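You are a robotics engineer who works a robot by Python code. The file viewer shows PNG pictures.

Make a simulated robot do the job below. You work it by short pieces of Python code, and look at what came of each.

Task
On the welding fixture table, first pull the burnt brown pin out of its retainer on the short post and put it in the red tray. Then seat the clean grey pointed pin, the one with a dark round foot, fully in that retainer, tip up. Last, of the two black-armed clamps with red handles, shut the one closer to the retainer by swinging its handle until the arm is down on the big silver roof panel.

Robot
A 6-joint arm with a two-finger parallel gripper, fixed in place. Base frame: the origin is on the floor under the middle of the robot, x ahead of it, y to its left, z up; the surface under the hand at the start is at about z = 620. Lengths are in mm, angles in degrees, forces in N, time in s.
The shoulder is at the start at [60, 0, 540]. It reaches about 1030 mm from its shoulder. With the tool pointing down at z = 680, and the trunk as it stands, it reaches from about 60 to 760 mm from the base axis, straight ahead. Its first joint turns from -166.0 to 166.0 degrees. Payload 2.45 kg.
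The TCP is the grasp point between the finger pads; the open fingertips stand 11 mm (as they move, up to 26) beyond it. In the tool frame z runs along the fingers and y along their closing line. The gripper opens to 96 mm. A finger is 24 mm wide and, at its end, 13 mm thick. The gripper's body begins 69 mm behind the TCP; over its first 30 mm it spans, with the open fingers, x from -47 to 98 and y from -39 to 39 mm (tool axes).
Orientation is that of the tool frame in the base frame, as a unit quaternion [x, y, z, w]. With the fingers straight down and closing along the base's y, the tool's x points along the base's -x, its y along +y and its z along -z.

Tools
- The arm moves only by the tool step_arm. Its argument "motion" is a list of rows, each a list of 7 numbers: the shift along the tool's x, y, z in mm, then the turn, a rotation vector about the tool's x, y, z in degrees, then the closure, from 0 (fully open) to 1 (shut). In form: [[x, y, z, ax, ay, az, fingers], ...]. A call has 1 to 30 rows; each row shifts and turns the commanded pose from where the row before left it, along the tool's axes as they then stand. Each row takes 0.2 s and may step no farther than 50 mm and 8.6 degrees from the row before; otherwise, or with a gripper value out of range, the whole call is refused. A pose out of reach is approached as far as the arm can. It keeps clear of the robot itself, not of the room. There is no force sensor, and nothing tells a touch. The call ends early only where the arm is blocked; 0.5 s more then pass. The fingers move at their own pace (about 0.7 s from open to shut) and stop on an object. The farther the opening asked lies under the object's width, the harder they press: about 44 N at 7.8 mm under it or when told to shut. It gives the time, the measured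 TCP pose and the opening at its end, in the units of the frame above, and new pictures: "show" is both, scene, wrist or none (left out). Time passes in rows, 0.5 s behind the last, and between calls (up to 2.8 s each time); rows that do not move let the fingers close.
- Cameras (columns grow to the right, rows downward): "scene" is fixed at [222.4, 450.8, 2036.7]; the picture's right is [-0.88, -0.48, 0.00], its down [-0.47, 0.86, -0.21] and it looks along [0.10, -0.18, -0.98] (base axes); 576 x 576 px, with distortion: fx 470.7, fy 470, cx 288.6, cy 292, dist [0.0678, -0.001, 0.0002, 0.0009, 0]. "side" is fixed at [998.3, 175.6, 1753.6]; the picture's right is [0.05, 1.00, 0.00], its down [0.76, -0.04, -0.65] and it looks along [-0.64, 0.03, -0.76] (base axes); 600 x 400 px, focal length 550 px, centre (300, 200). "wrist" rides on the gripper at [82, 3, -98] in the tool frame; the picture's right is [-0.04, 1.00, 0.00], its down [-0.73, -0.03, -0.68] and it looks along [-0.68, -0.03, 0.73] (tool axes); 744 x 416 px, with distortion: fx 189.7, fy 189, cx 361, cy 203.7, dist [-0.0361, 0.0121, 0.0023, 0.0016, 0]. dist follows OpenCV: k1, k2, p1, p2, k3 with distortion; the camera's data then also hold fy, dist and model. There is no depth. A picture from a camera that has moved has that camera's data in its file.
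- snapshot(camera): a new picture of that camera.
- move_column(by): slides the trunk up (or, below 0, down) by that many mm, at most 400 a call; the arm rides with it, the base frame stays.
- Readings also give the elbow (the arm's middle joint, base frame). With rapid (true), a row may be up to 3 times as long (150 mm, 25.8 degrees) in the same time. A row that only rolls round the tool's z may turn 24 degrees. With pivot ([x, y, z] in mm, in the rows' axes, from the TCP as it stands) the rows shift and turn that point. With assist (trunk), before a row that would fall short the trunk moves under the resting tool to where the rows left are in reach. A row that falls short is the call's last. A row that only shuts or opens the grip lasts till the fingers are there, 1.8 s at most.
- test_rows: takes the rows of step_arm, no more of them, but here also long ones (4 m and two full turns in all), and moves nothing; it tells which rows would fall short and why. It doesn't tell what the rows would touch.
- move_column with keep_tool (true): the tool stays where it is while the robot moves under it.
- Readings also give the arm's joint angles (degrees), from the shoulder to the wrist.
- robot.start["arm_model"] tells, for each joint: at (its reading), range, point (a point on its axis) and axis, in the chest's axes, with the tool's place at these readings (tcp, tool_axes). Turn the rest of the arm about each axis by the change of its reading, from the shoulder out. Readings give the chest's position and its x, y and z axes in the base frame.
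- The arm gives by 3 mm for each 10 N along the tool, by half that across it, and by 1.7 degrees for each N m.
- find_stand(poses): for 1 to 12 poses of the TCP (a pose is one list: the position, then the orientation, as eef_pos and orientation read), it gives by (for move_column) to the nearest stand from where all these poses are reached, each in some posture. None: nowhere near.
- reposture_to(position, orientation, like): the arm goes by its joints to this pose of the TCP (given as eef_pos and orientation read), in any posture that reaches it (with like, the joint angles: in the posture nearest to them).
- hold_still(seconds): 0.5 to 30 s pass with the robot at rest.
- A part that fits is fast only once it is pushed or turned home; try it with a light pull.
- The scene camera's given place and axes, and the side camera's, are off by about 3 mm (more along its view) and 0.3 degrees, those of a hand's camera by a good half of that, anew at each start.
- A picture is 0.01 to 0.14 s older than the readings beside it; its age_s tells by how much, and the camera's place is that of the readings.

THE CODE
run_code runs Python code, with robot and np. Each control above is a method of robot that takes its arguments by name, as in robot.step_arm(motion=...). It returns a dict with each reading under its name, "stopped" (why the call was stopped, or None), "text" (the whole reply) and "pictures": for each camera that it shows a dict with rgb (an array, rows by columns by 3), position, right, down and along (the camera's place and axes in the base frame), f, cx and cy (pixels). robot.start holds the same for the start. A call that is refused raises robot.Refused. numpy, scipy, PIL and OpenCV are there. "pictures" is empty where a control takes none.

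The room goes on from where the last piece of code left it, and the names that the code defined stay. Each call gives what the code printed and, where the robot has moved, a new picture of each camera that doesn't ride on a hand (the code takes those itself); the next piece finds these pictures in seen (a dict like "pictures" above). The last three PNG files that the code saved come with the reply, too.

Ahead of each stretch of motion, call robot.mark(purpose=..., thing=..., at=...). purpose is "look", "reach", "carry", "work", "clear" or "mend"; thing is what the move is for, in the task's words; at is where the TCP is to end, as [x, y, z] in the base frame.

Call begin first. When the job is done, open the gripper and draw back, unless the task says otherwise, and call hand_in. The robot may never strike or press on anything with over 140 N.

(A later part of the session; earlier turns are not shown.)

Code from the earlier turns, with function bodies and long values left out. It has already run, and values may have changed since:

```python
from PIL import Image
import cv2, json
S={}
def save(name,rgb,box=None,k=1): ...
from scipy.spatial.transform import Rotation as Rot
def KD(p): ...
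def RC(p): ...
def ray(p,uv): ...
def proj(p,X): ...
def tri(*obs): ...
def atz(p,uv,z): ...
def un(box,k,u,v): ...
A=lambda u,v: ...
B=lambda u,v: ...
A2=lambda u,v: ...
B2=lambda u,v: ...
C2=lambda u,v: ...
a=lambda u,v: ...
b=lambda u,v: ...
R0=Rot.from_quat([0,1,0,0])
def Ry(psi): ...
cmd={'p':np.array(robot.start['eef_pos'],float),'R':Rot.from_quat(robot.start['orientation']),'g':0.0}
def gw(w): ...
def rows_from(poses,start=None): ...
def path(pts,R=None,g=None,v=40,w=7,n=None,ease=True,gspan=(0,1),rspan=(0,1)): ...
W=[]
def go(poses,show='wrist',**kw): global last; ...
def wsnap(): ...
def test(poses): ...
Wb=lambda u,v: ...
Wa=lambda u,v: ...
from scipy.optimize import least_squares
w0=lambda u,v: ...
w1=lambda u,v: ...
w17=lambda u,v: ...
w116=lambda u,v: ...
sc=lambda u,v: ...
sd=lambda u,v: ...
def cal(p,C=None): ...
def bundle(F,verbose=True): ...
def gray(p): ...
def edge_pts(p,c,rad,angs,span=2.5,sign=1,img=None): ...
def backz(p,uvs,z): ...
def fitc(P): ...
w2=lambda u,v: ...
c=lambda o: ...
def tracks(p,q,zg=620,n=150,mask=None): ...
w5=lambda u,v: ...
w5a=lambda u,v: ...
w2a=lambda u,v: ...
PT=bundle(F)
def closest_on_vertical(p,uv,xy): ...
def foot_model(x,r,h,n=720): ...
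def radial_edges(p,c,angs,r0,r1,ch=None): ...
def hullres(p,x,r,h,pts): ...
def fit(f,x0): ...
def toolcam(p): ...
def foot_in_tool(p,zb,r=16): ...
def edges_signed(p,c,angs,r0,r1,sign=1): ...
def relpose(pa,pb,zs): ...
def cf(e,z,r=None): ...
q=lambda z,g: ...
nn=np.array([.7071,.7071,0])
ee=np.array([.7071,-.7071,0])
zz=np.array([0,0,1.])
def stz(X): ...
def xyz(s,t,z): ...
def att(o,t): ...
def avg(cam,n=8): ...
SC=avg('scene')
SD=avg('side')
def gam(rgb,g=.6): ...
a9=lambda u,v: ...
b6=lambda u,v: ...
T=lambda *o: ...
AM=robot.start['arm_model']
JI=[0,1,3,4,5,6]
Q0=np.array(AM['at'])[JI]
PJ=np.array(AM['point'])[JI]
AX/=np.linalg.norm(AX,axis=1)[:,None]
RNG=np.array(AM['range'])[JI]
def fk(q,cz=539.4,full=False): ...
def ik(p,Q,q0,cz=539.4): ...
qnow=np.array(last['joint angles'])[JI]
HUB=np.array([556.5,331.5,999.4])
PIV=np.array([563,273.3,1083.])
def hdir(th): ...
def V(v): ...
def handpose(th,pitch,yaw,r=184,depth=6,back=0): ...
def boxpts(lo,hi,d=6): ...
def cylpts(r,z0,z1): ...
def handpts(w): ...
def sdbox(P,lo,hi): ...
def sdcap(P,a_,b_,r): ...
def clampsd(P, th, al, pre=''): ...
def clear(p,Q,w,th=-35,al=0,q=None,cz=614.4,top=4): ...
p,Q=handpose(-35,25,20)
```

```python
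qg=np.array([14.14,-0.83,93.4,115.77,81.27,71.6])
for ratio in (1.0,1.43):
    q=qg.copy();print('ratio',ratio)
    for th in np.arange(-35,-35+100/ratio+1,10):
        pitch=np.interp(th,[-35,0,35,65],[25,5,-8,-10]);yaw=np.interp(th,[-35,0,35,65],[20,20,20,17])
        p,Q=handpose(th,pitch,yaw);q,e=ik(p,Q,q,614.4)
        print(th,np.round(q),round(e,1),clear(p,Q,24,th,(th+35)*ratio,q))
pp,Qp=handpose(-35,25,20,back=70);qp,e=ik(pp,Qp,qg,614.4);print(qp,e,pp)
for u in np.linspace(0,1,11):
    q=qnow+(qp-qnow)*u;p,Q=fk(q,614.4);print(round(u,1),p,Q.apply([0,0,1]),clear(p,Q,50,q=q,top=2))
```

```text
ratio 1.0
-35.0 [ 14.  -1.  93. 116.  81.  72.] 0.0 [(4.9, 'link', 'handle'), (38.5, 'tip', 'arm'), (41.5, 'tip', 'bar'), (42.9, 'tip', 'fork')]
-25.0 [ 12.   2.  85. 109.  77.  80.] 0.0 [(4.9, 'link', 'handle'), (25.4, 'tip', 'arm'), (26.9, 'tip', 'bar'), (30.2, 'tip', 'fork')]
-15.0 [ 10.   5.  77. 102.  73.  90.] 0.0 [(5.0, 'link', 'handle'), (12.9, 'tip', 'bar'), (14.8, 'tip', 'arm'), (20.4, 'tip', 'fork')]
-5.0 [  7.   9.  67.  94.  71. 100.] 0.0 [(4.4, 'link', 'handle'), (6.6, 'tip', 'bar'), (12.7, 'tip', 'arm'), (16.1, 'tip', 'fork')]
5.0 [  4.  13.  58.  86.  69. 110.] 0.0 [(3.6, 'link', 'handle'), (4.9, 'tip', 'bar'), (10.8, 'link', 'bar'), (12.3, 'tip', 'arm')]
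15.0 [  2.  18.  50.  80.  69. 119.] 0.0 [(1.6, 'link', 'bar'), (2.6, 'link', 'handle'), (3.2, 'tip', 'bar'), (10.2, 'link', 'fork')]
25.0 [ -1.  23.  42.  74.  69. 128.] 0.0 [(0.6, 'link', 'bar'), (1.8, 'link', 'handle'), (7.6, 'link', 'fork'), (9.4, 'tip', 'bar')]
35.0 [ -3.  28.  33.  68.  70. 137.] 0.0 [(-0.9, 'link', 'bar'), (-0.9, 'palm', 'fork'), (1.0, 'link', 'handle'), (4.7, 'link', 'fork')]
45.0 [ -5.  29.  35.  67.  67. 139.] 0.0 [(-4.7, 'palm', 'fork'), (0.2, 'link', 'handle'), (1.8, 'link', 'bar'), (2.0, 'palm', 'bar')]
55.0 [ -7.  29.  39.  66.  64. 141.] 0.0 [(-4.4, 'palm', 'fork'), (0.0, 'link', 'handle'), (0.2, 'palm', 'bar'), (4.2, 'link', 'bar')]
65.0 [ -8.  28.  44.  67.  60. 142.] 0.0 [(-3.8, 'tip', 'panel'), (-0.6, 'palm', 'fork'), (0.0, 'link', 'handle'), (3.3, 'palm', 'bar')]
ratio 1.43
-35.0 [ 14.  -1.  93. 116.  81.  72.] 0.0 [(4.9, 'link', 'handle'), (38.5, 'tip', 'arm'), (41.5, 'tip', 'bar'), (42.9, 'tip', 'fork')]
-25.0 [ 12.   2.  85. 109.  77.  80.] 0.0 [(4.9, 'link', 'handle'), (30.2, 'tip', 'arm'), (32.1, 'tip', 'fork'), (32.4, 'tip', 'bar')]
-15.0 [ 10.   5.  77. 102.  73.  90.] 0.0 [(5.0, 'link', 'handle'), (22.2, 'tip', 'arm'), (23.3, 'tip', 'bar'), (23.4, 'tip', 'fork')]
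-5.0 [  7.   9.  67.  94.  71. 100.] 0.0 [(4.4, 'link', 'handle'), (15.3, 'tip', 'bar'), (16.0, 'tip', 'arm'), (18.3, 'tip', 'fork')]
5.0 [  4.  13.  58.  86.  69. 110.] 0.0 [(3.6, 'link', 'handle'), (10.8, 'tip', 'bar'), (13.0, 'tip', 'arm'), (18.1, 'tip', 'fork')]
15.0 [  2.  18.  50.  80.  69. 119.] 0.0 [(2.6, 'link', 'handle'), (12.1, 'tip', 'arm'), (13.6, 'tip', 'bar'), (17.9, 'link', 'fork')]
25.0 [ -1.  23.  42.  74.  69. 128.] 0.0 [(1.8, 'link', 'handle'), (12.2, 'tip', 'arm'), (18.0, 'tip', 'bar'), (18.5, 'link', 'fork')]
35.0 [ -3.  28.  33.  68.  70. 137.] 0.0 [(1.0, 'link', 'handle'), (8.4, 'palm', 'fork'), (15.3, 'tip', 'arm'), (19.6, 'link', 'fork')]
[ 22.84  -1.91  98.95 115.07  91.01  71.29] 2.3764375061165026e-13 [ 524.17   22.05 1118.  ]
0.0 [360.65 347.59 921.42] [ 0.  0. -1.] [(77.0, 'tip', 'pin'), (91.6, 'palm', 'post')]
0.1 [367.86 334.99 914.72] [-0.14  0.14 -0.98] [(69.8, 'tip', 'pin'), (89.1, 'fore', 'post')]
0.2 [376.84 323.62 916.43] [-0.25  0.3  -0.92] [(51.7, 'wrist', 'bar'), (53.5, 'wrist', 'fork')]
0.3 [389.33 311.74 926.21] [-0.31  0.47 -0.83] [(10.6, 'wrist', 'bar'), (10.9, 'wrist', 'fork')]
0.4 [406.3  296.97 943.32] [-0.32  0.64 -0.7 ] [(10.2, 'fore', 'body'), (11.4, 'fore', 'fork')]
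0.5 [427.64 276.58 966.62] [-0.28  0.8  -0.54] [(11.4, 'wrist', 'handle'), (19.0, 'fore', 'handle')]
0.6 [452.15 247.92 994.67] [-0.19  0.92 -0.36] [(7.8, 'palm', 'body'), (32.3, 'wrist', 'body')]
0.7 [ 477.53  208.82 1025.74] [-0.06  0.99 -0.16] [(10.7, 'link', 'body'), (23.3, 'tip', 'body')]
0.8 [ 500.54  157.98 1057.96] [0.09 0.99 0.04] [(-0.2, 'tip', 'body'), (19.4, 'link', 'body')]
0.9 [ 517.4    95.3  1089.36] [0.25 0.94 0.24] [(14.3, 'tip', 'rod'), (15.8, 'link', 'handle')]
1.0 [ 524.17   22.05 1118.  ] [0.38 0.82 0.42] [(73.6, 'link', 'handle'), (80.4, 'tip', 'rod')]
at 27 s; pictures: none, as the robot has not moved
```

```python
HP50={k:v[::7] for k,v in handpts(55).items()};HP50=np.concatenate(list(HP50.values()))
def mind(q):
    p,Q,J=fk(q,614.4,True);P=stz(Q.apply(HP50)+p);Fo=stz(np.linspace(J[2],J[4],10));d=[]
    for X,r_ in ((P,0),(Fo,55)):
        d.append(min(sdbox(X,[505,230,620],[760,316,1160]).min(),sdbox(X,[478,255,1150],[565,290,1305]).min(),sdcap(X,HUB,HUB+185*hdir(-35),13).min(),
         sdbox(X,[505,470,620],[760,556,1160]).min(),sdcap(X,HUB+[0,240,0],HUB+[0,240,0]+185*hdir(-35),13).min(),sdbox(X,[635,80,620],[730,150,1090]).min(),sdcap(X,np.array([501,9.5,620]),np.array([501,9.5,813]),9).min())-r_)
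    return min(d)
pp,Qp=handpose(-35,25,20,back=75);qp,e=ik(pp,Qp,qg,614.4)
U=np.linspace(0,1,21)
def qpath(x,U=U): return qnow+(qp-qnow)*U[:,None]+np.sin(np.pi*U)[:,None]*x[:6]+np.sin(2*np.pi*U)[:,None]*x[6:]
def cost(x):
    qs=qpath(x);need=np.interp(U,[0,.8,1],[65,60,38])
    P=np.array([fk(q,614.4)[0] for q in qs])
    return np.r_[np.maximum(0,need-[mind(q) for q in qs]),x*.35,np.diff(P,2,axis=0).ravel()*.8,np.maximum(0,qs[:,4]-110).ravel()*3]
s=least_squares(cost,np.r_[5,-10,10,0,0,0,np.zeros(6)],diff_step=1e-3,max_nfev=25);xs=s.x;print(xs)
for u,q in zip(U,qpath(xs)):
    p,Q=fk(q,614.4);print(round(u,2),np.round(q),p,Q.apply([0,0,1]),round(mind(q)))
```

```text
[ 16.53 -10.95   6.43  -3.02   1.31   0.6   -6.24  -0.78  -2.59  -1.62  -3.22  -1.14]
0.0 [-49.   7.  70.   0. 102.  -1.] [360.65 347.59 921.42] [ 0.  0. -1.] 78
0.05 [-45.   5.  72.   5. 101.   3.] [365.17 329.16 930.76] [-0.03  0.09 -1.  ] 86
0.1 [-40.   3.  74.  10. 100.   6.] [368.75 311.05 940.26] [-0.05  0.17 -0.98] 98
0.15 [-36.   0.  76.  15.  99.   9.] [371.97 292.85 949.19] [-0.07  0.25 -0.96] 83
0.2 [-31.  -2.  77.  20.  98.  13.] [375.27 274.28 957.04] [-0.09  0.34 -0.94] 71
0.25 [-26.  -4.  80.  25.  97.  17.] [379.   255.28 963.59] [-0.09  0.42 -0.9 ] 63
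0.3 [-20.  -5.  82.  31.  97.  20.] [383.41 235.87 968.93] [-0.1   0.5  -0.86] 63
0.35 [-14.  -6.  84.  36.  97.  24.] [388.68 216.14 973.44] [-0.09  0.58 -0.81] 71
0.4 [-8. -7. 87. 42. 97. 28.] [394.92 196.2  977.72] [-0.08  0.66 -0.75] 75
0.45 [-2. -8. 89. 48. 98. 32.] [402.18 176.13 982.41] [-0.06  0.74 -0.67] 84
0.5 [ 4. -8. 91. 54. 98. 36.] [410.44 156.03 988.1 ] [-0.02  0.81 -0.59] 77
0.55 [ 9. -8. 93. 61. 99. 40.] [419.6  136.05 995.23] [ 0.03  0.87 -0.49] 71
0.6 [14. -8. 95. 67. 99. 44.] [ 429.47  116.47 1004.02] [ 0.08  0.92 -0.39] 72
0.65 [18. -8. 97. 73. 99. 48.] [ 439.9    97.73 1014.51] [ 0.14  0.95 -0.28] 79
0.7 [21. -7. 98. 80. 99. 51.] [ 450.76   80.36 1026.58] [ 0.2   0.96 -0.18] 85
0.75 [23. -7. 99. 86. 98. 55.] [ 462.     64.93 1040.01] [ 0.25  0.97 -0.07] 77
0.8 [ 25.  -6. 100.  92.  98.  58.] [ 473.59   51.82 1054.53] [0.29 0.96 0.04] 65
0.85 [ 25.  -5. 100.  98.  96.  62.] [ 485.52   41.14 1069.82] [0.33 0.93 0.14] 54
0.9 [ 25.  -4. 100. 104.  95.  65.] [ 497.7    32.57 1085.48] [0.35 0.9  0.24] 47
0.95 [ 24.  -3. 100. 109.  93.  68.] [ 510.01   25.27 1101.03] [0.37 0.87 0.33] 46
1.0 [ 23.  -2.  99. 115.  92.  71.] [ 522.25   17.94 1115.89] [0.38 0.82 0.42] 49
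at 27 s; pictures: none, as the robot has not moved
```

```python
n=27;sp=np.ones(n);sp[0]=.4;sp[1]=.8;sp[-1]=.35;sp[-2]=.75;UU=np.cumsum(sp)/sp.sum()
gp,gQ=handpose(-35,25,20)
robot.mark(purpose='reach',thing='red handle of the black-armed clamp closer to the retainer',at=[round(float(v),1) for v in gp])
r=robot.move_column(by=75);print(r['text'])
cmd['p']=cmd['p']+[0,0,r['chest position'][2]-539.4]
d0=cmd['p']-fk(qnow,614.4)[0]
ps=[]
for u,q in zip(UU,qpath(xs,UU)):
    p,Q=fk(q,614.4);ps.append((p+d0*(1-u),Q,gw(38+(54-38)*min(1,u*2))))
rw=np.array(rows_from(ps));print(np.linalg.norm(rw[:,:3],axis=1).max(),np.linalg.norm(rw[:,3:6],axis=1).max())
tt=robot.test_rows(motion=rw.tolist())['text'];print(tt)
if 'every row is in reach' in tt and np.linalg.norm(rw[:,3:6],axis=1).max()<8.6:
    r=go(ps);p=wsnap();save('a.png',p['rgb'],None,2)
```

```text
time: 28.9
eef_pos: [360.7, 347.1, 921.4]
orientation: [-0.422, 0.907, 0.002, 0.001]
gripper_width: 38.1
joint angles: [-49.2, 7.3, 0.0, 70.5, 0.0, 102.1, -0.7]
elbow: [119.0, 69.0, 1022.1]
trunk travel left (down, up): [-150.0, 0.0]
chest position: [1.6, -0.7, 613.3]
chest axes: [[1.0, 0.0, 0.0], [0.0, 1.0, -0.0002], [0.0, 0.0002, 1.0]]
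18.842482159157754 8.420375216824333
every row is in reach
t 34.7 pos [519.9, 17.1, 1116.2] err [-2.35 -0.84  0.31] rot err [-0.04  0.04  0.16] w 53.8 stopped None q [23.6, -2.1, 0.0, 99.3, 114.9, 91.8, 71.5] chest [1.6, -0.8, 613.4]
at 35 s; pictures: scene, side, a.png
```

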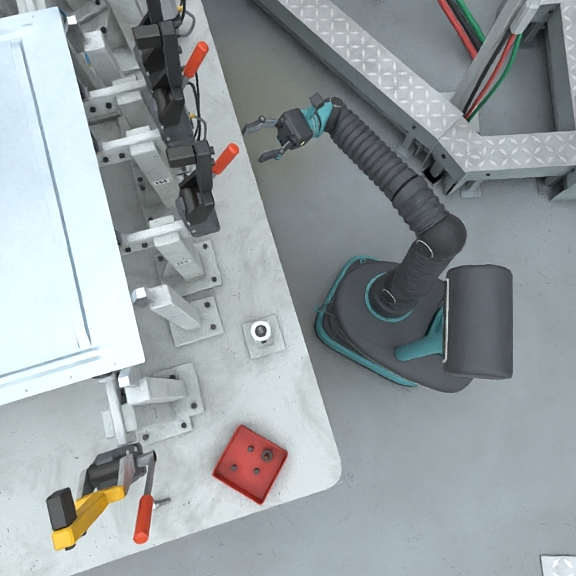

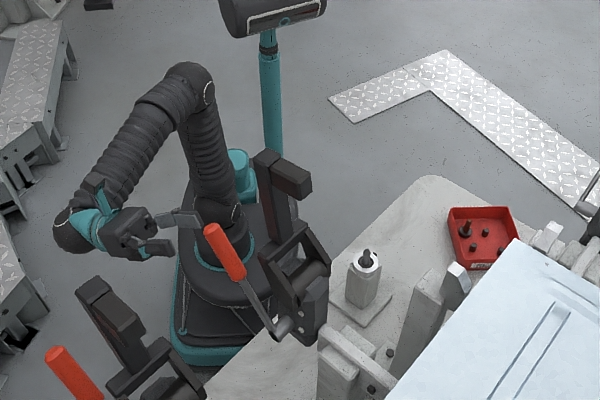

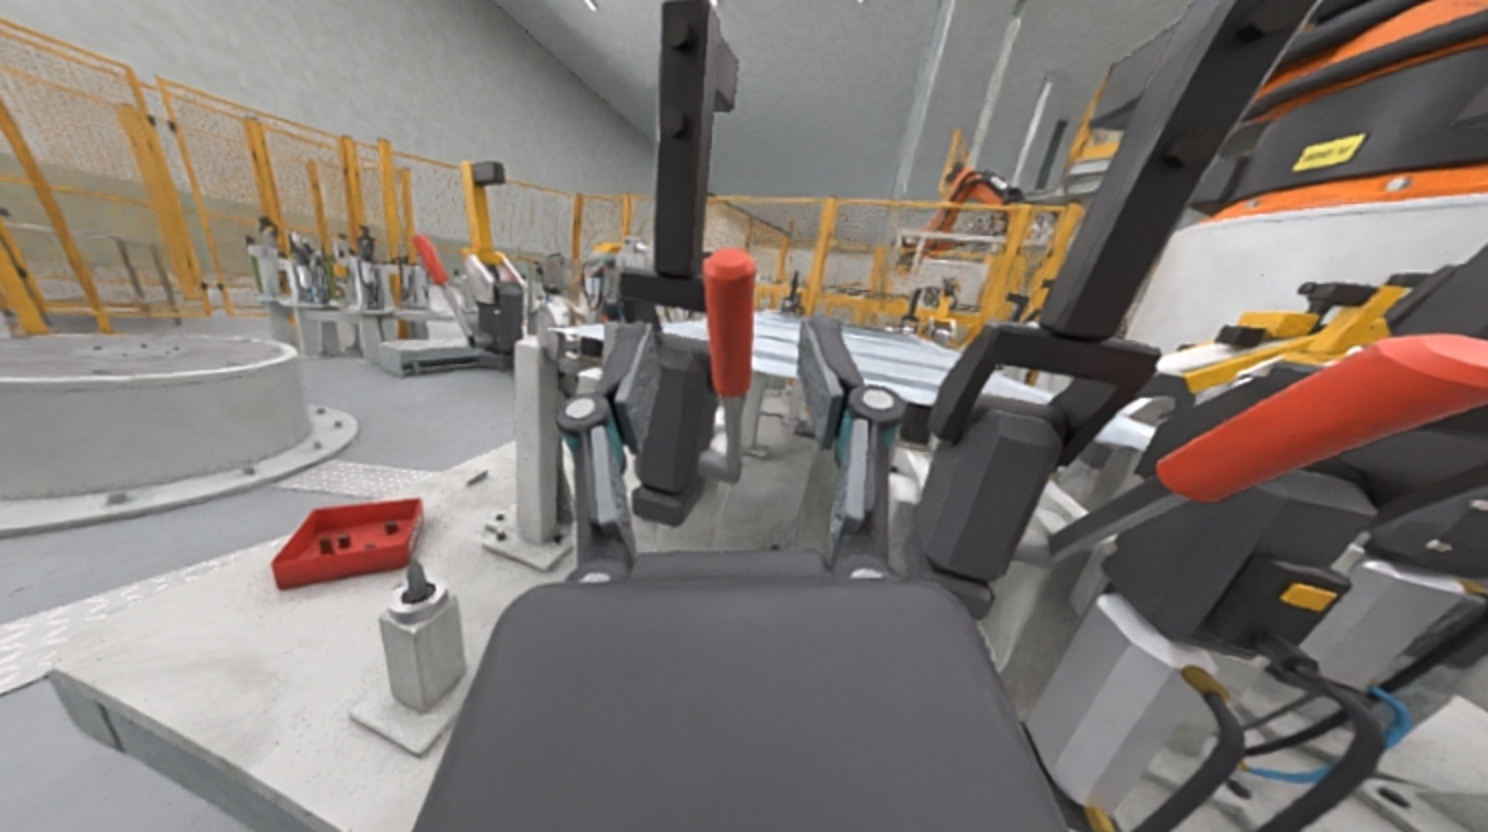

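```python
WH=wsnap()
ims=[robot.snapshot(camera='wrist')['pictures']['wrist']['rgb'] for _ in range(6)]
WH['rgb']=np.mean(ims,0).astype(np.uint8)
def overlay(p,box,k,pts,name,g=.7):
    im=np.array(Image.fromarray(gam(p['rgb'],g)).crop(box).resize((int((box[2]-box[0])*k),int((box[3]-box[1])*k)),Image.BICUBIC))
    for X in pts:
        u,v=proj(cal(p),V(X));cv2.circle(im,(int((u-box[0]+.5)*k),int((v-box[1]+.5)*k)),4,(0,255,0),-1)
    Image.fromarray(im).save(name)
pts=[HUB+r_*hdir(-35) for r_ in (0,113,195)]+[np.array(x) for x in [(514.2,233.5,1148),(514.2,313,1148),PIV+[0,41,0],HUB+[0,7,0]]]
pts+= [x+[0,240,0] for x in pts]
overlay(WH,(295,110,405,275),7,pts,'a.png')
overlay(WH,(440,140,744,330),4.5,pts,'b.png')
overlay(WH,(195,70,285,190),9,[],'c.png')
```

```text
at 35 s; pictures: a.png, b.png, c.png
```

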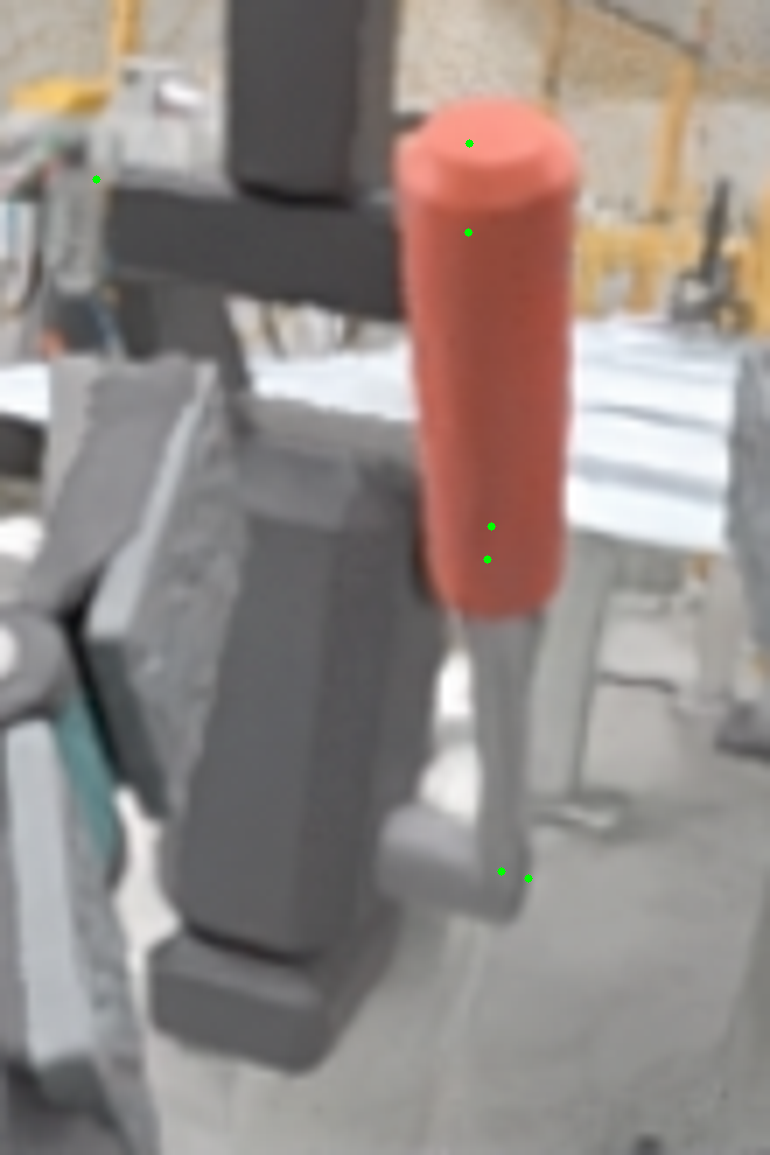

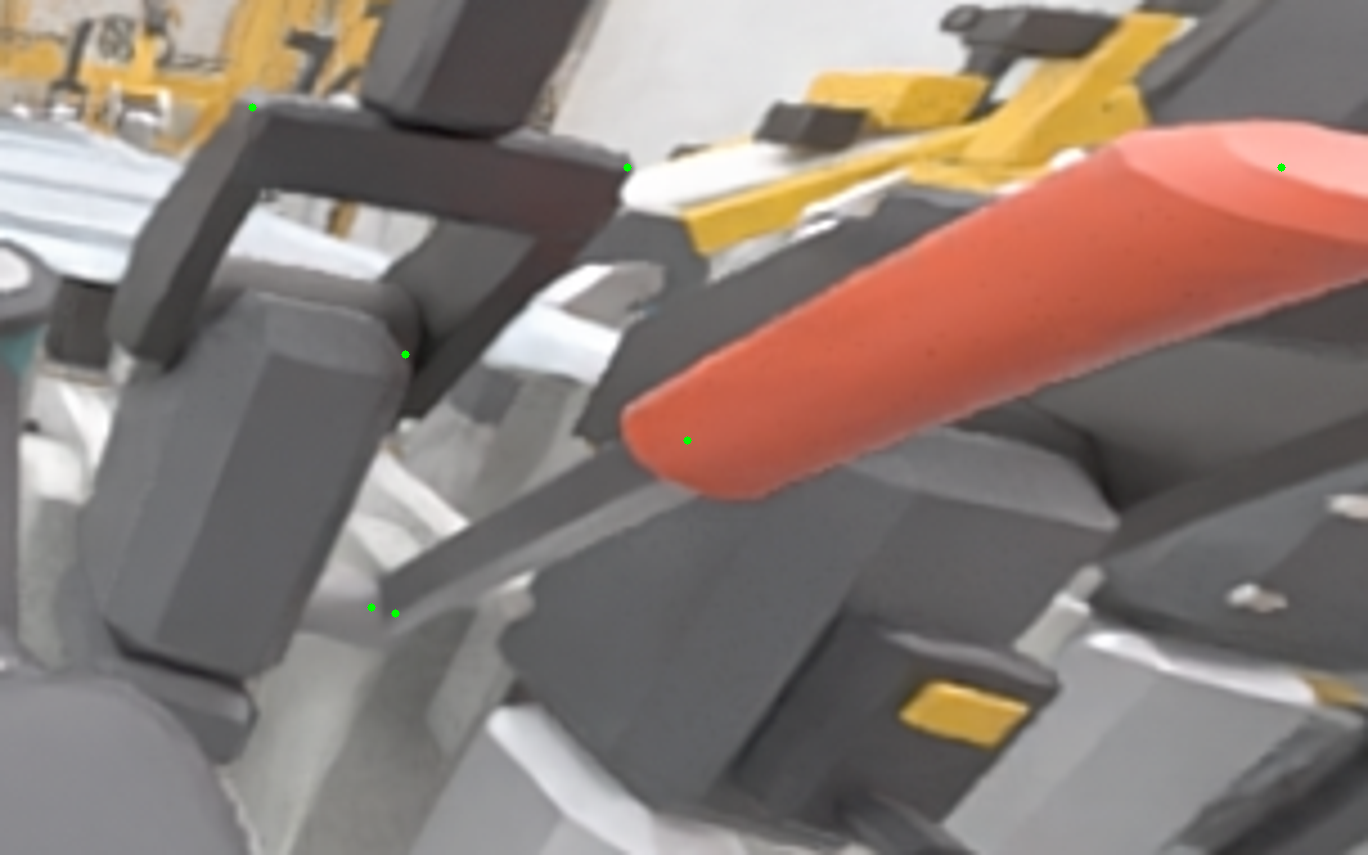

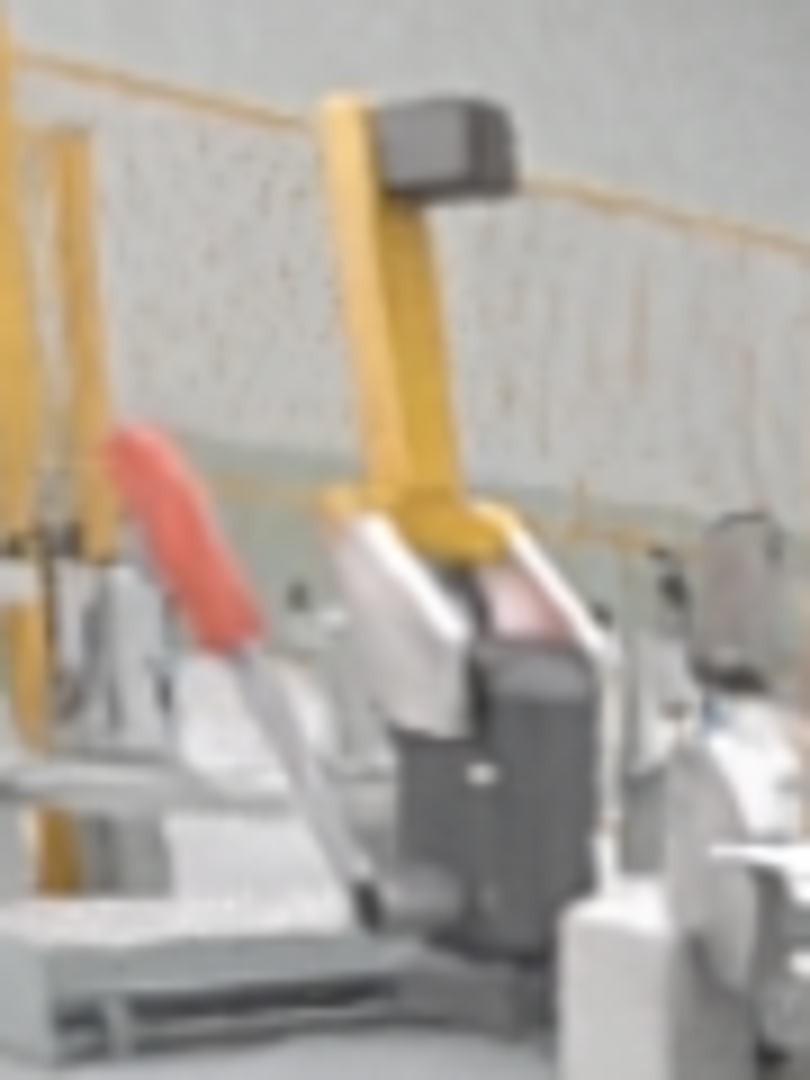

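```python
w7=lambda u,v:(WH,un((295,110),7,u,v))
print(T(a9(752,207),b6(129,230),w7(490,138)),T(b6(500,878),w7(522,875)))
OFF=np.array([1.5,.3,0])+V([0,.7,0])
gp,gQ=handpose(-35,25,20,r=184)
ps=path([gp+OFF],gQ,gw(42),n=5)
ps+=[(ps[-1][0],gQ,1.0)]
r=go(ps);p=wsnap();save('a.png',gam(p['rgb'],.75),(250,60,480,290),4.5)
```

```text
(array([ 445.23,  332.37, 1159.79]), [1.3, 0.7, 1.8]) (array([557.73, 336.58, 999.12]), [0.1, 0.1])
t 37.0 pos [551.3, 79.5, 1148.1] err [-1.68  0.15  0.51] rot err [ 0.04 -0.   -0.02] w 23.9 stopped None q [14.2, -0.8, 0.0, 93.3, 115.7, 81.3, 71.7] chest [1.6, -0.8, 613.4]
at 37 s; pictures: scene, side, a.png
```

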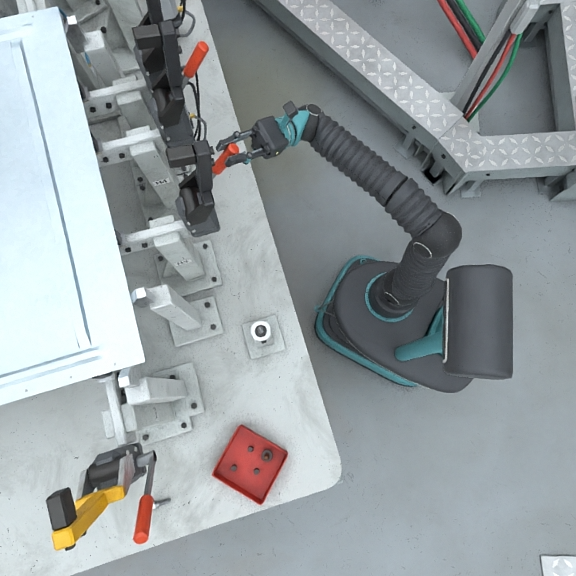

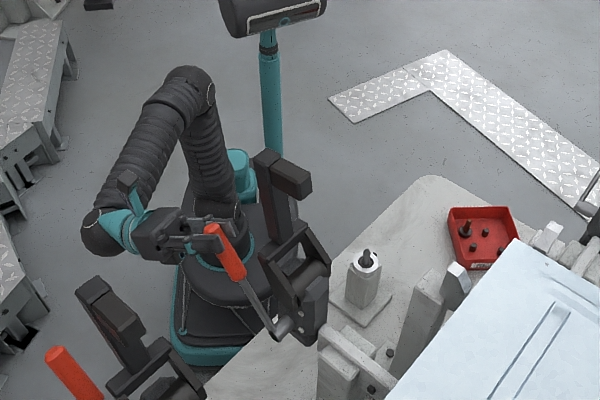

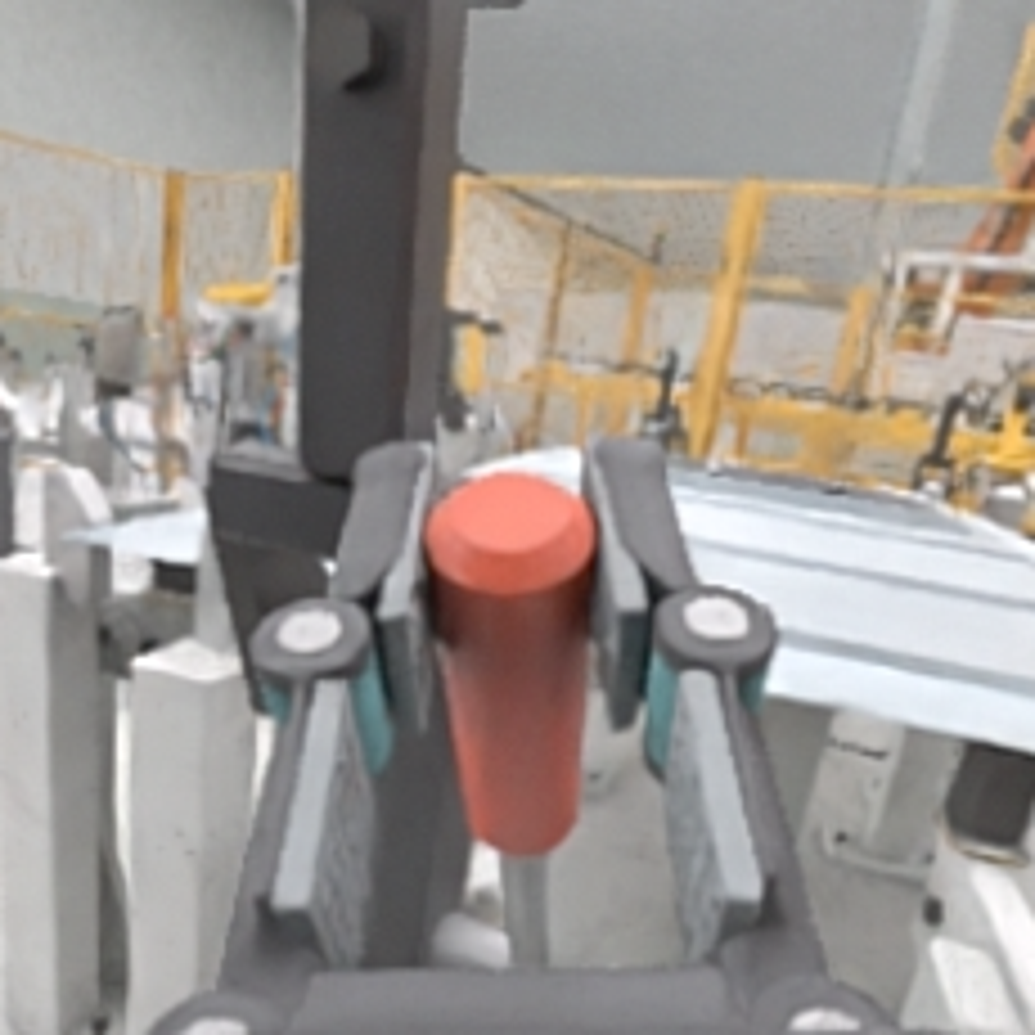

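```python
def sched(th): return float(np.interp(th,[-35,-10,10,35,65],[25,8,0,-8,-10])),20.
def swing(ths,r=184): return [(handpose(t,*sched(t),r=r)[0]+OFF,handpose(t,*sched(t),r=r)[1],1.0) for t in ths]
SD0=avg('side',3);SC0=avg('scene',3)
robot.mark(purpose='work',thing='swing the red handle to shut the clamp',at=[round(float(v),1) for v in swing([-30])[0][0]])
r=go(swing([-34,-32.5,-31,-30]));p=wsnap();save('a.png',gam(p['rgb'],.75),(250,60,480,290),4)
SD1=avg('side',3);SC1=avg('scene',3)
save('b.png',np.concatenate([gam(SD0['rgb'][130:360,180:350]),gam(SD1['rgb'][130:360,180:350])],1),None,4)
save('c.png',np.concatenate([gam(SC0['rgb'][120:250,140:270]),gam(SC1['rgb'][120:250,140:270])],1),None,5)
```

```text
t 38.3 pos [551.8, 83.0, 1152.0] err [-10.69  -5.79  -4.54] rot err [-0.76 -0.62 -0.73] w 23.5 stopped None q [14.2, -0.6, 0.0, 90.6, 111.5, 79.7, 75.1] chest [-1.2, -1.4, 614.3]
at 38 s; pictures: scene, side, a.png, b.png, c.png
```

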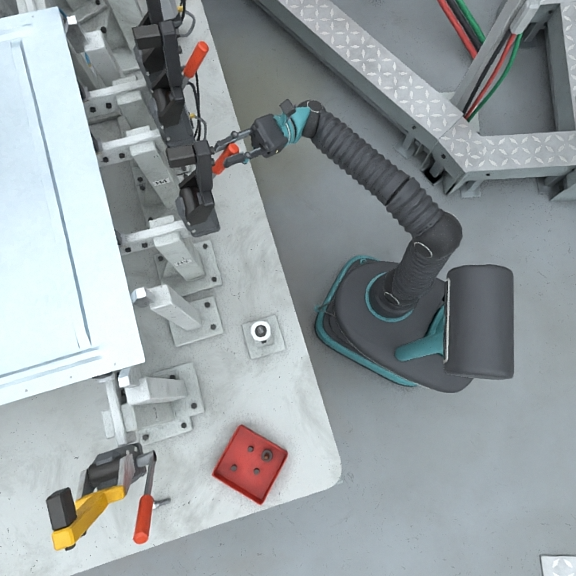

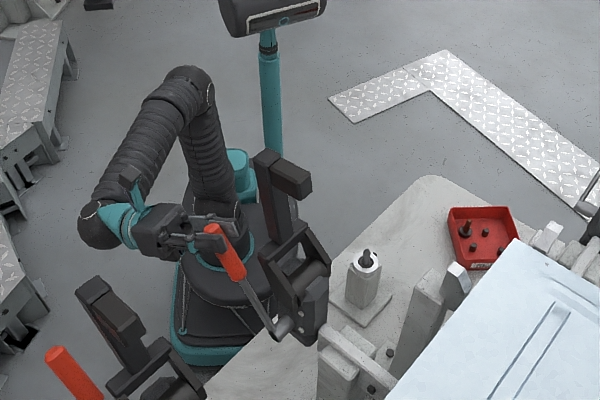

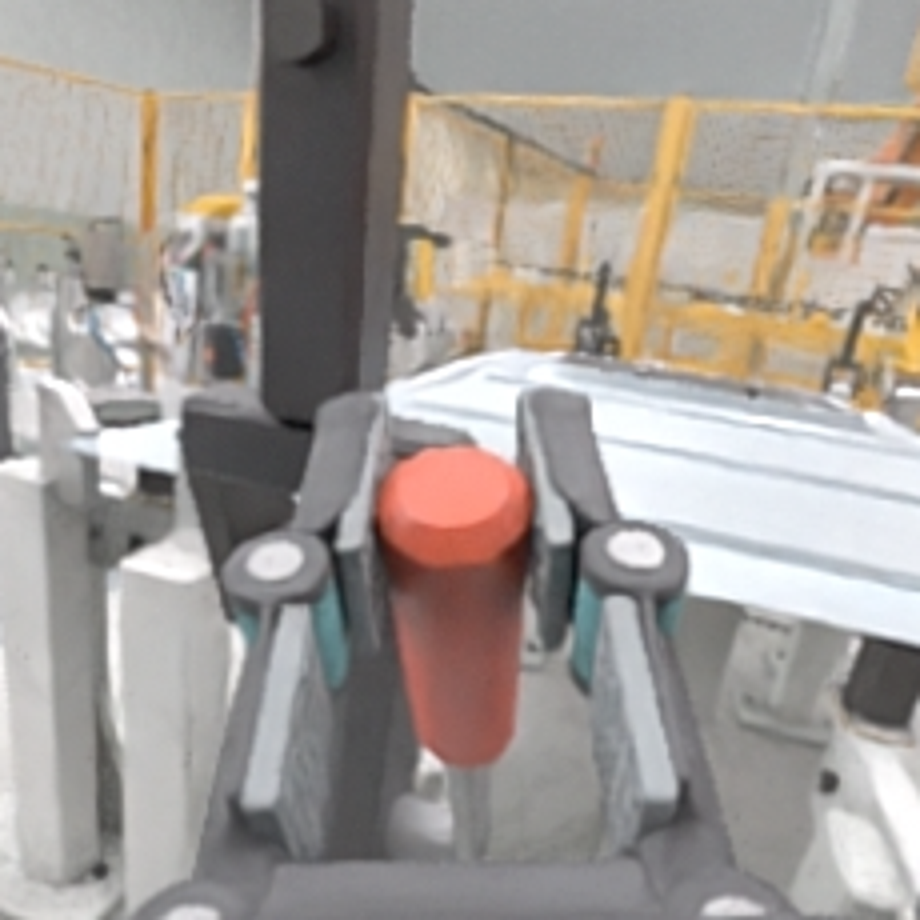

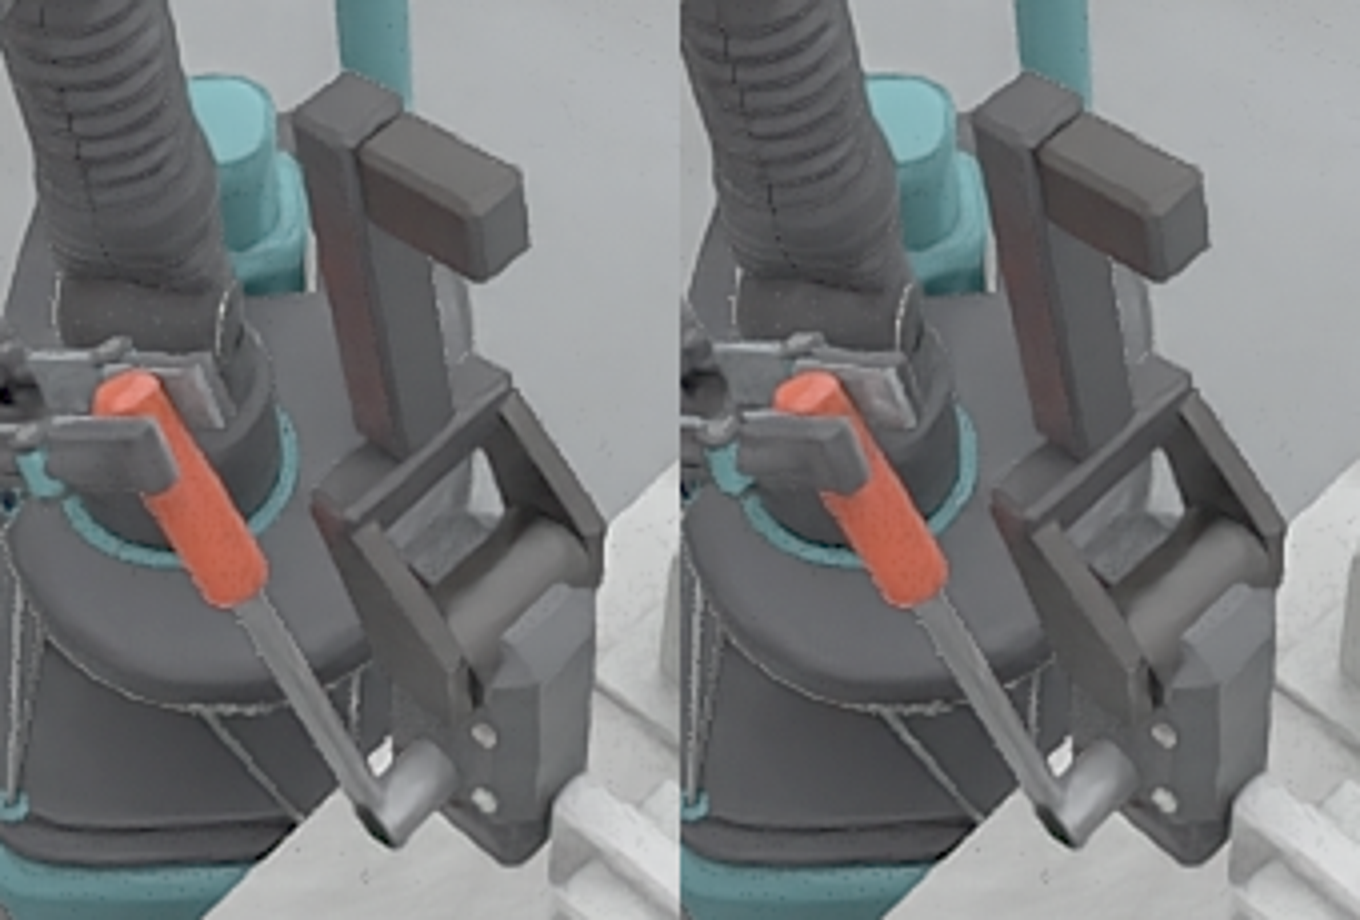

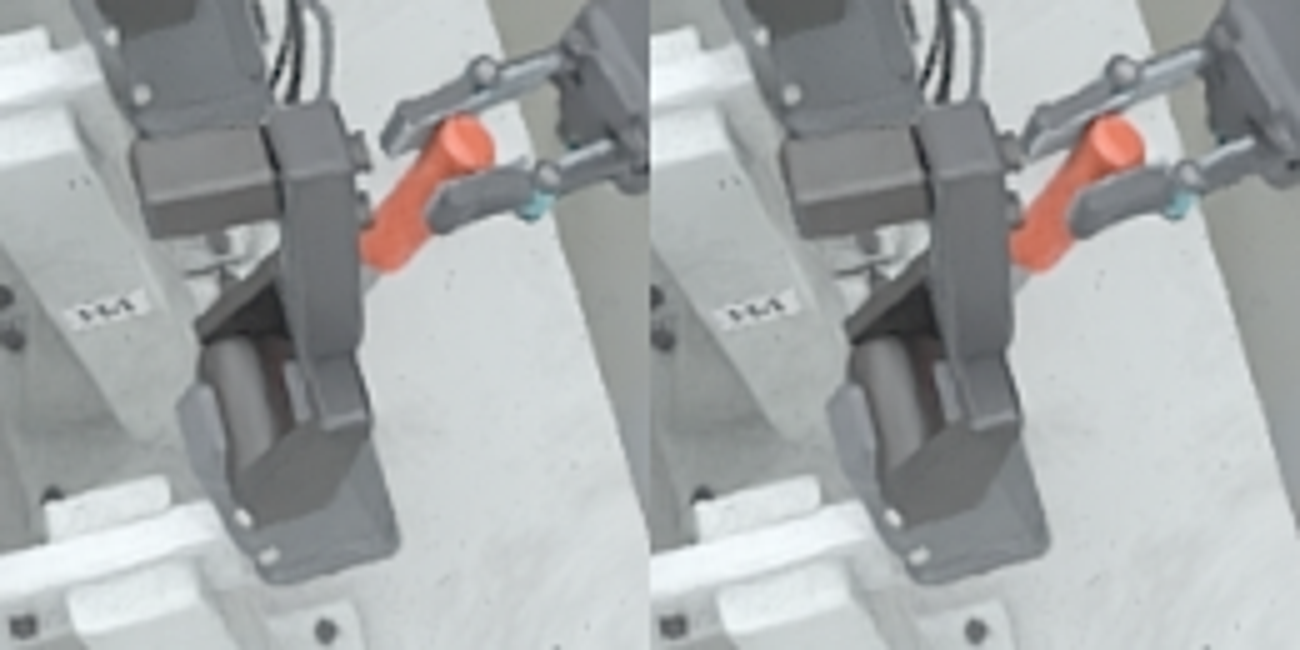

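```python
Rm=Rot.from_quat(last['orientation']);G=Rm.inv().apply(V(HUB+[0,.7,0]+184*hdir(-35))-np.array(last['eef_pos']));print('grip point in tool',G)
def hp(th,pitch,yaw,G,r=184):
    z=np.array([np.cos(np.radians(pitch))*np.cos(np.radians(yaw)),-np.cos(np.radians(pitch))*np.sin(np.radians(yaw)),np.sin(np.radians(pitch))])
    h=hdir(th);Z=V(z)
    if abs(yaw)<1e-6: Y=-ee.copy()
    else:
        x=h-(h@z)*z;x/=np.linalg.norm(x);Y=np.cross(Z,V(x))
    if Y@cmd['R'].apply([0,1,0])<0: Y=-Y
    Q=Rot.from_matrix(np.c_[np.cross(Y,Z),Y,Z])
    return V(HUB+r*h)+OFF-Q.apply(G),Q,1.0
G=np.array([G[0],0,G[2]])
q=np.array(last['joint angles'])[JI]
for th,pi,ya in [(-45,26,15),(-55,30,8),(-70,35,0),(-90,40,0),(-110,40,0),(-135,40,0),(-135,20,0),(-135,0,0),(-155,30,0),(-155,0,0)]:
    p,Q,_=hp(th,pi,ya,G);q,e=ik(p,Q,q,614.4);print(th,pi,ya,np.round(q),round(e,1),p,[x for x in clear(p,Q,24,th,-35-th,q) if x[2]!='handle'][:2])
```

```text
grip point in tool [-2.59  0.89  0.93]
-45 26 15 [ 16.  -5. 100. 118.  80.  67.] 0.0 [ 536.49   65.46 1131.38] [(51.4, 'tip', 'rod'), (55.9, 'link', 'rod')]
-55 30 8 [ 16.  -9. 110. 124.  78.  62.] 0.0 [ 521.8    50.85 1106.69] [(48.5, 'tip', 'rod'), (57.2, 'link', 'rod')]
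-70 35 0 [ 16. -11. 121. 133.  80.  57.] 0.0 [ 506.05   35.05 1063.92] [(44.3, 'tip', 'rod'), (59.3, 'link', 'rod')]
-90 40 0 [ 16.  -7. 130. 138.  92.  48.] 0.0 [ 498.11   27.11 1000.78] [(39.6, 'tip', 'rod'), (62.8, 'link', 'rod')]
-110 40 0 [ 15.  -1. 135. 138.  99.  39.] 0.0 [505.96  34.96 937.85] [(37.3, 'tip', 'rod'), (67.4, 'link', 'rod')]
-135 40 0 [  9.   9. 135. 140. 105.  29.] 0.0 [536.22  65.22 870.67] [(38.9, 'tip', 'rod'), (70.4, 'link', 'rod')]
-135 20 0 [ 14.  -1. 134. 126.  83.  39.] 0.0 [536.65  65.66 871.41] [(35.6, 'tip', 'rod'), (65.2, 'link', 'rod')]
-135 0 0 [ 16.  -8. 128. 106.  65.  56.] 0.0 [537.24  66.24 871.88] [(37.1, 'tip', 'rod'), (59.0, 'link', 'rod')]
-155 30 0 [  5.  12. 133. 138.  95.  26.] 0.0 [573.43 102.43 834.41] [(36.0, 'tip', 'rod'), (62.4, 'link', 'rod')]
-155 0 0 [  8.  -1. 128. 114.  61.  47.] 0.0 [574.25 103.26 835.23] [(44.0, 'tip', 'rod'), (53.5, 'link', 'rod')]
at 38 s; pictures: none, as the robot has not moved
```

```python
ps=[hp(*x,G) for x in [(-33.5,21.5,20),(-37,22.5,19),(-41,24,17),(-46,26,14),(-51,28,11),(-55,30,8)]]
robot.mark(purpose='work',thing='swing the red handle to shut the clamp',at=[round(float(v),1) for v in ps[-1][0]])
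r=go(ps);p=wsnap();save('a.png',gam(p['rgb'],.75),(250,60,480,290),4)
SD1=avg('side',3);SC1=avg('scene',3)
save('b.png',gam(SD1['rgb']),(150,120,400,380),4)
save('c.png',gam(SC1['rgb']),(120,110,300,260),5)
```

```text
t 39.9 pos [521.3, 52.7, 1109.4] err [-0.5   1.85  2.71] rot err [-0.6  -0.31  0.57] w 23.5 stopped None q [16.6, -8.4, 0.0, 109.3, 123.5, 79.2, 62.6] chest [-0.4, 0.9, 615.3]
at 40 s; pictures: scene, side, a.png, b.png, c.png
```

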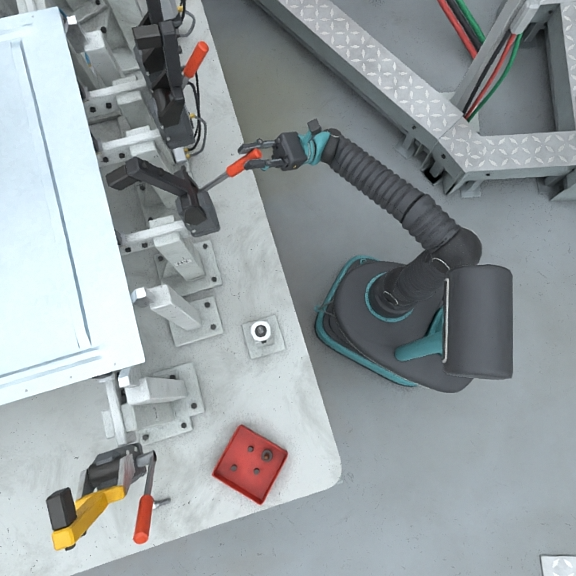

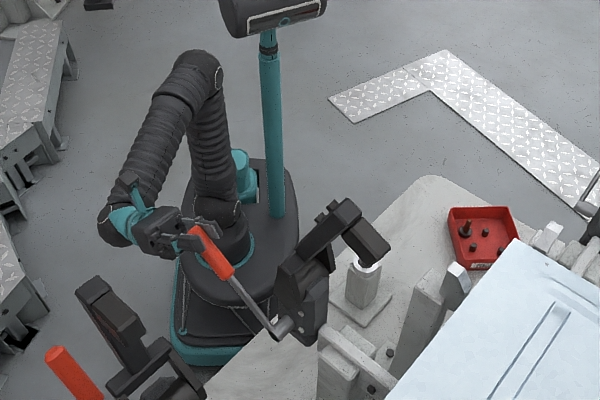

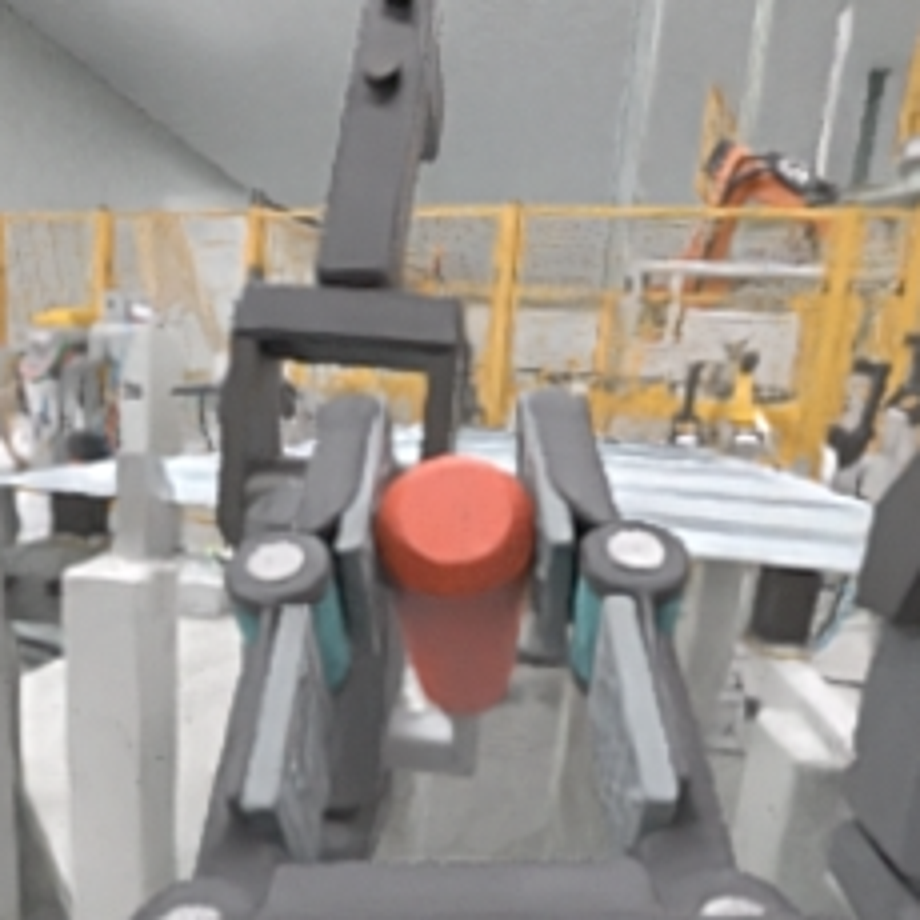

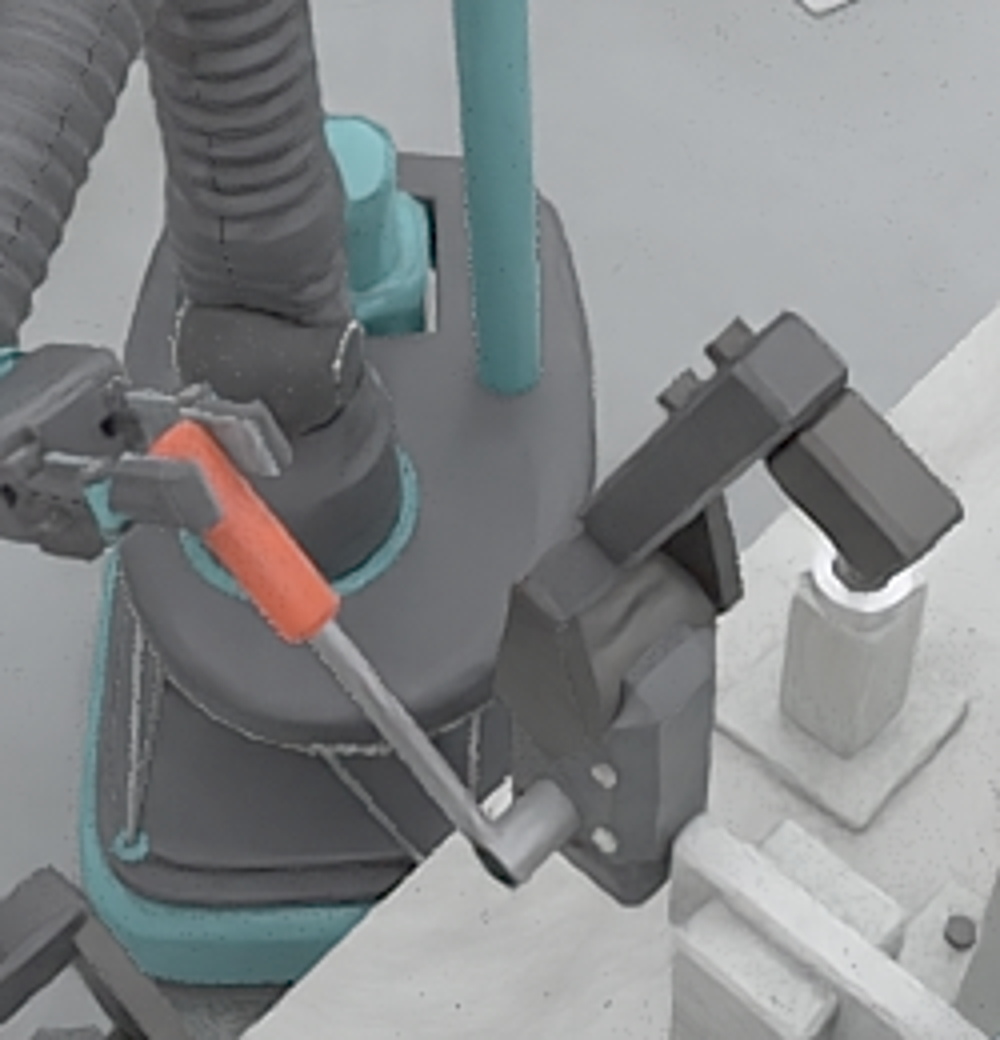

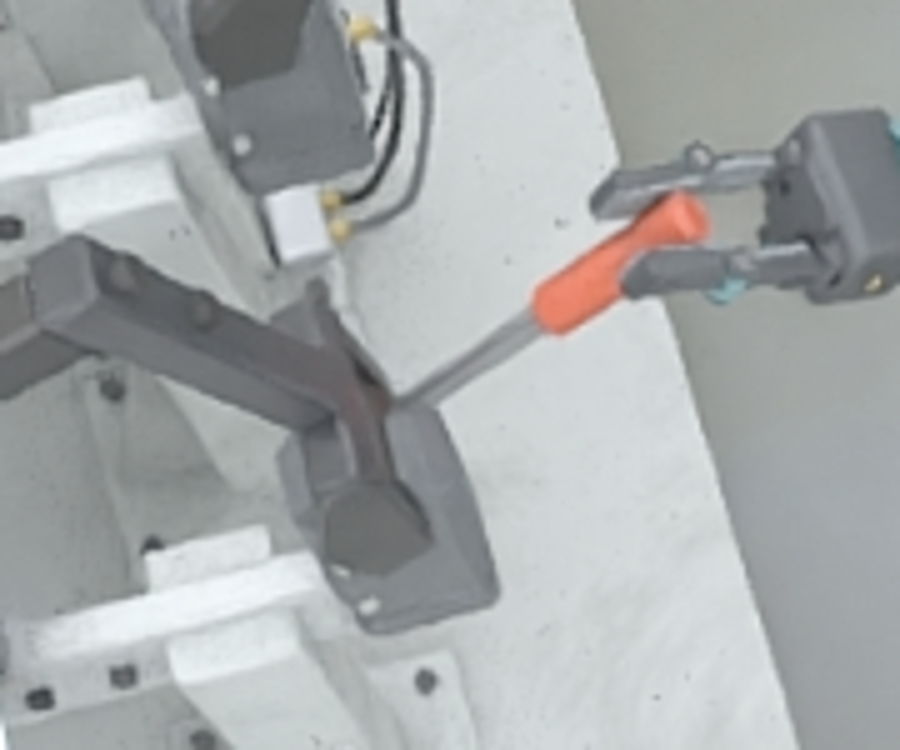

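```python
b4=lambda u,v:(SD1,un((150,120),4,u,v));a5=lambda u,v:(SC1,un((120,110),5,u,v))
At=T(a5(62,283),b4(790,370));Ht=T(a5(688,215),b4(175,440));print(At,Ht)
ang=lambda X,C:(np.degrees(np.arctan2(X[0]-C[0],X[2]-C[2])),np.hypot(X[0]-C[0],X[2]-C[2]))
print('arm',ang(At[0],PIV),'open',ang(stz(PT['atop']),PIV),'handle',ang(Ht[0],HUB))
Rm=Rot.from_quat(last['orientation']);print('top in tool',Rm.inv().apply(V(Ht[0])-np.array(last['eef_pos'])))
```

```text
(array([ 622.6 ,  272.64, 1289.43]), [0.1, 0.1]) (array([ 397.41,  331.59, 1112.81]), [0.5, 0.5])
arm (np.float64(16.10511884526243), np.float64(214.86300844582735)) open (np.float64(-16.45676145555864), np.float64(217.41445483552513)) handle (np.float64(-54.51656671502739), np.float64(195.37202238373578))
top in tool [ 7.2  -0.09 -5.61]
at 40 s; pictures: none, as the robot has not moved
```

```python
ps=[hp(*x,G) for x in [(-58,32,6.5),(-63,35,4.5),(-68.5,38,2.5),(-74,41,1),(-79,44,0),(-82,45.5,0)]]
test(ps+[hp(-95,50,0,G),hp(-110,50,0,G)])
robot.mark(purpose='work',thing='swing the red handle to shut the clamp',at=[round(float(v),1) for v in ps[-1][0]])
r=go(ps);p=wsnap();save('a.png',gam(p['rgb'],.75),(250,60,480,290),4)
SD1=avg('side',3);SC1=avg('scene',3)
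save('b.png',gam(SD1['rgb']),(150,200,450,400),4)
save('c.png',gam(SC1['rgb']),(70,120,300,280),5)
```

```text
every row is in reach
t 41.6 pos [498.5, 27.9, 1028.9] err [-0.79 -0.39  2.74] rot err [-0.01 -0.14 -0.14] w 24.1 stopped None q [13.9, -7.1, 0.0, 127.9, 143.2, 93.2, 47.3] chest [-0.5, 0.6, 615.4]
at 42 s; pictures: scene, side, a.png, b.png, c.png
```

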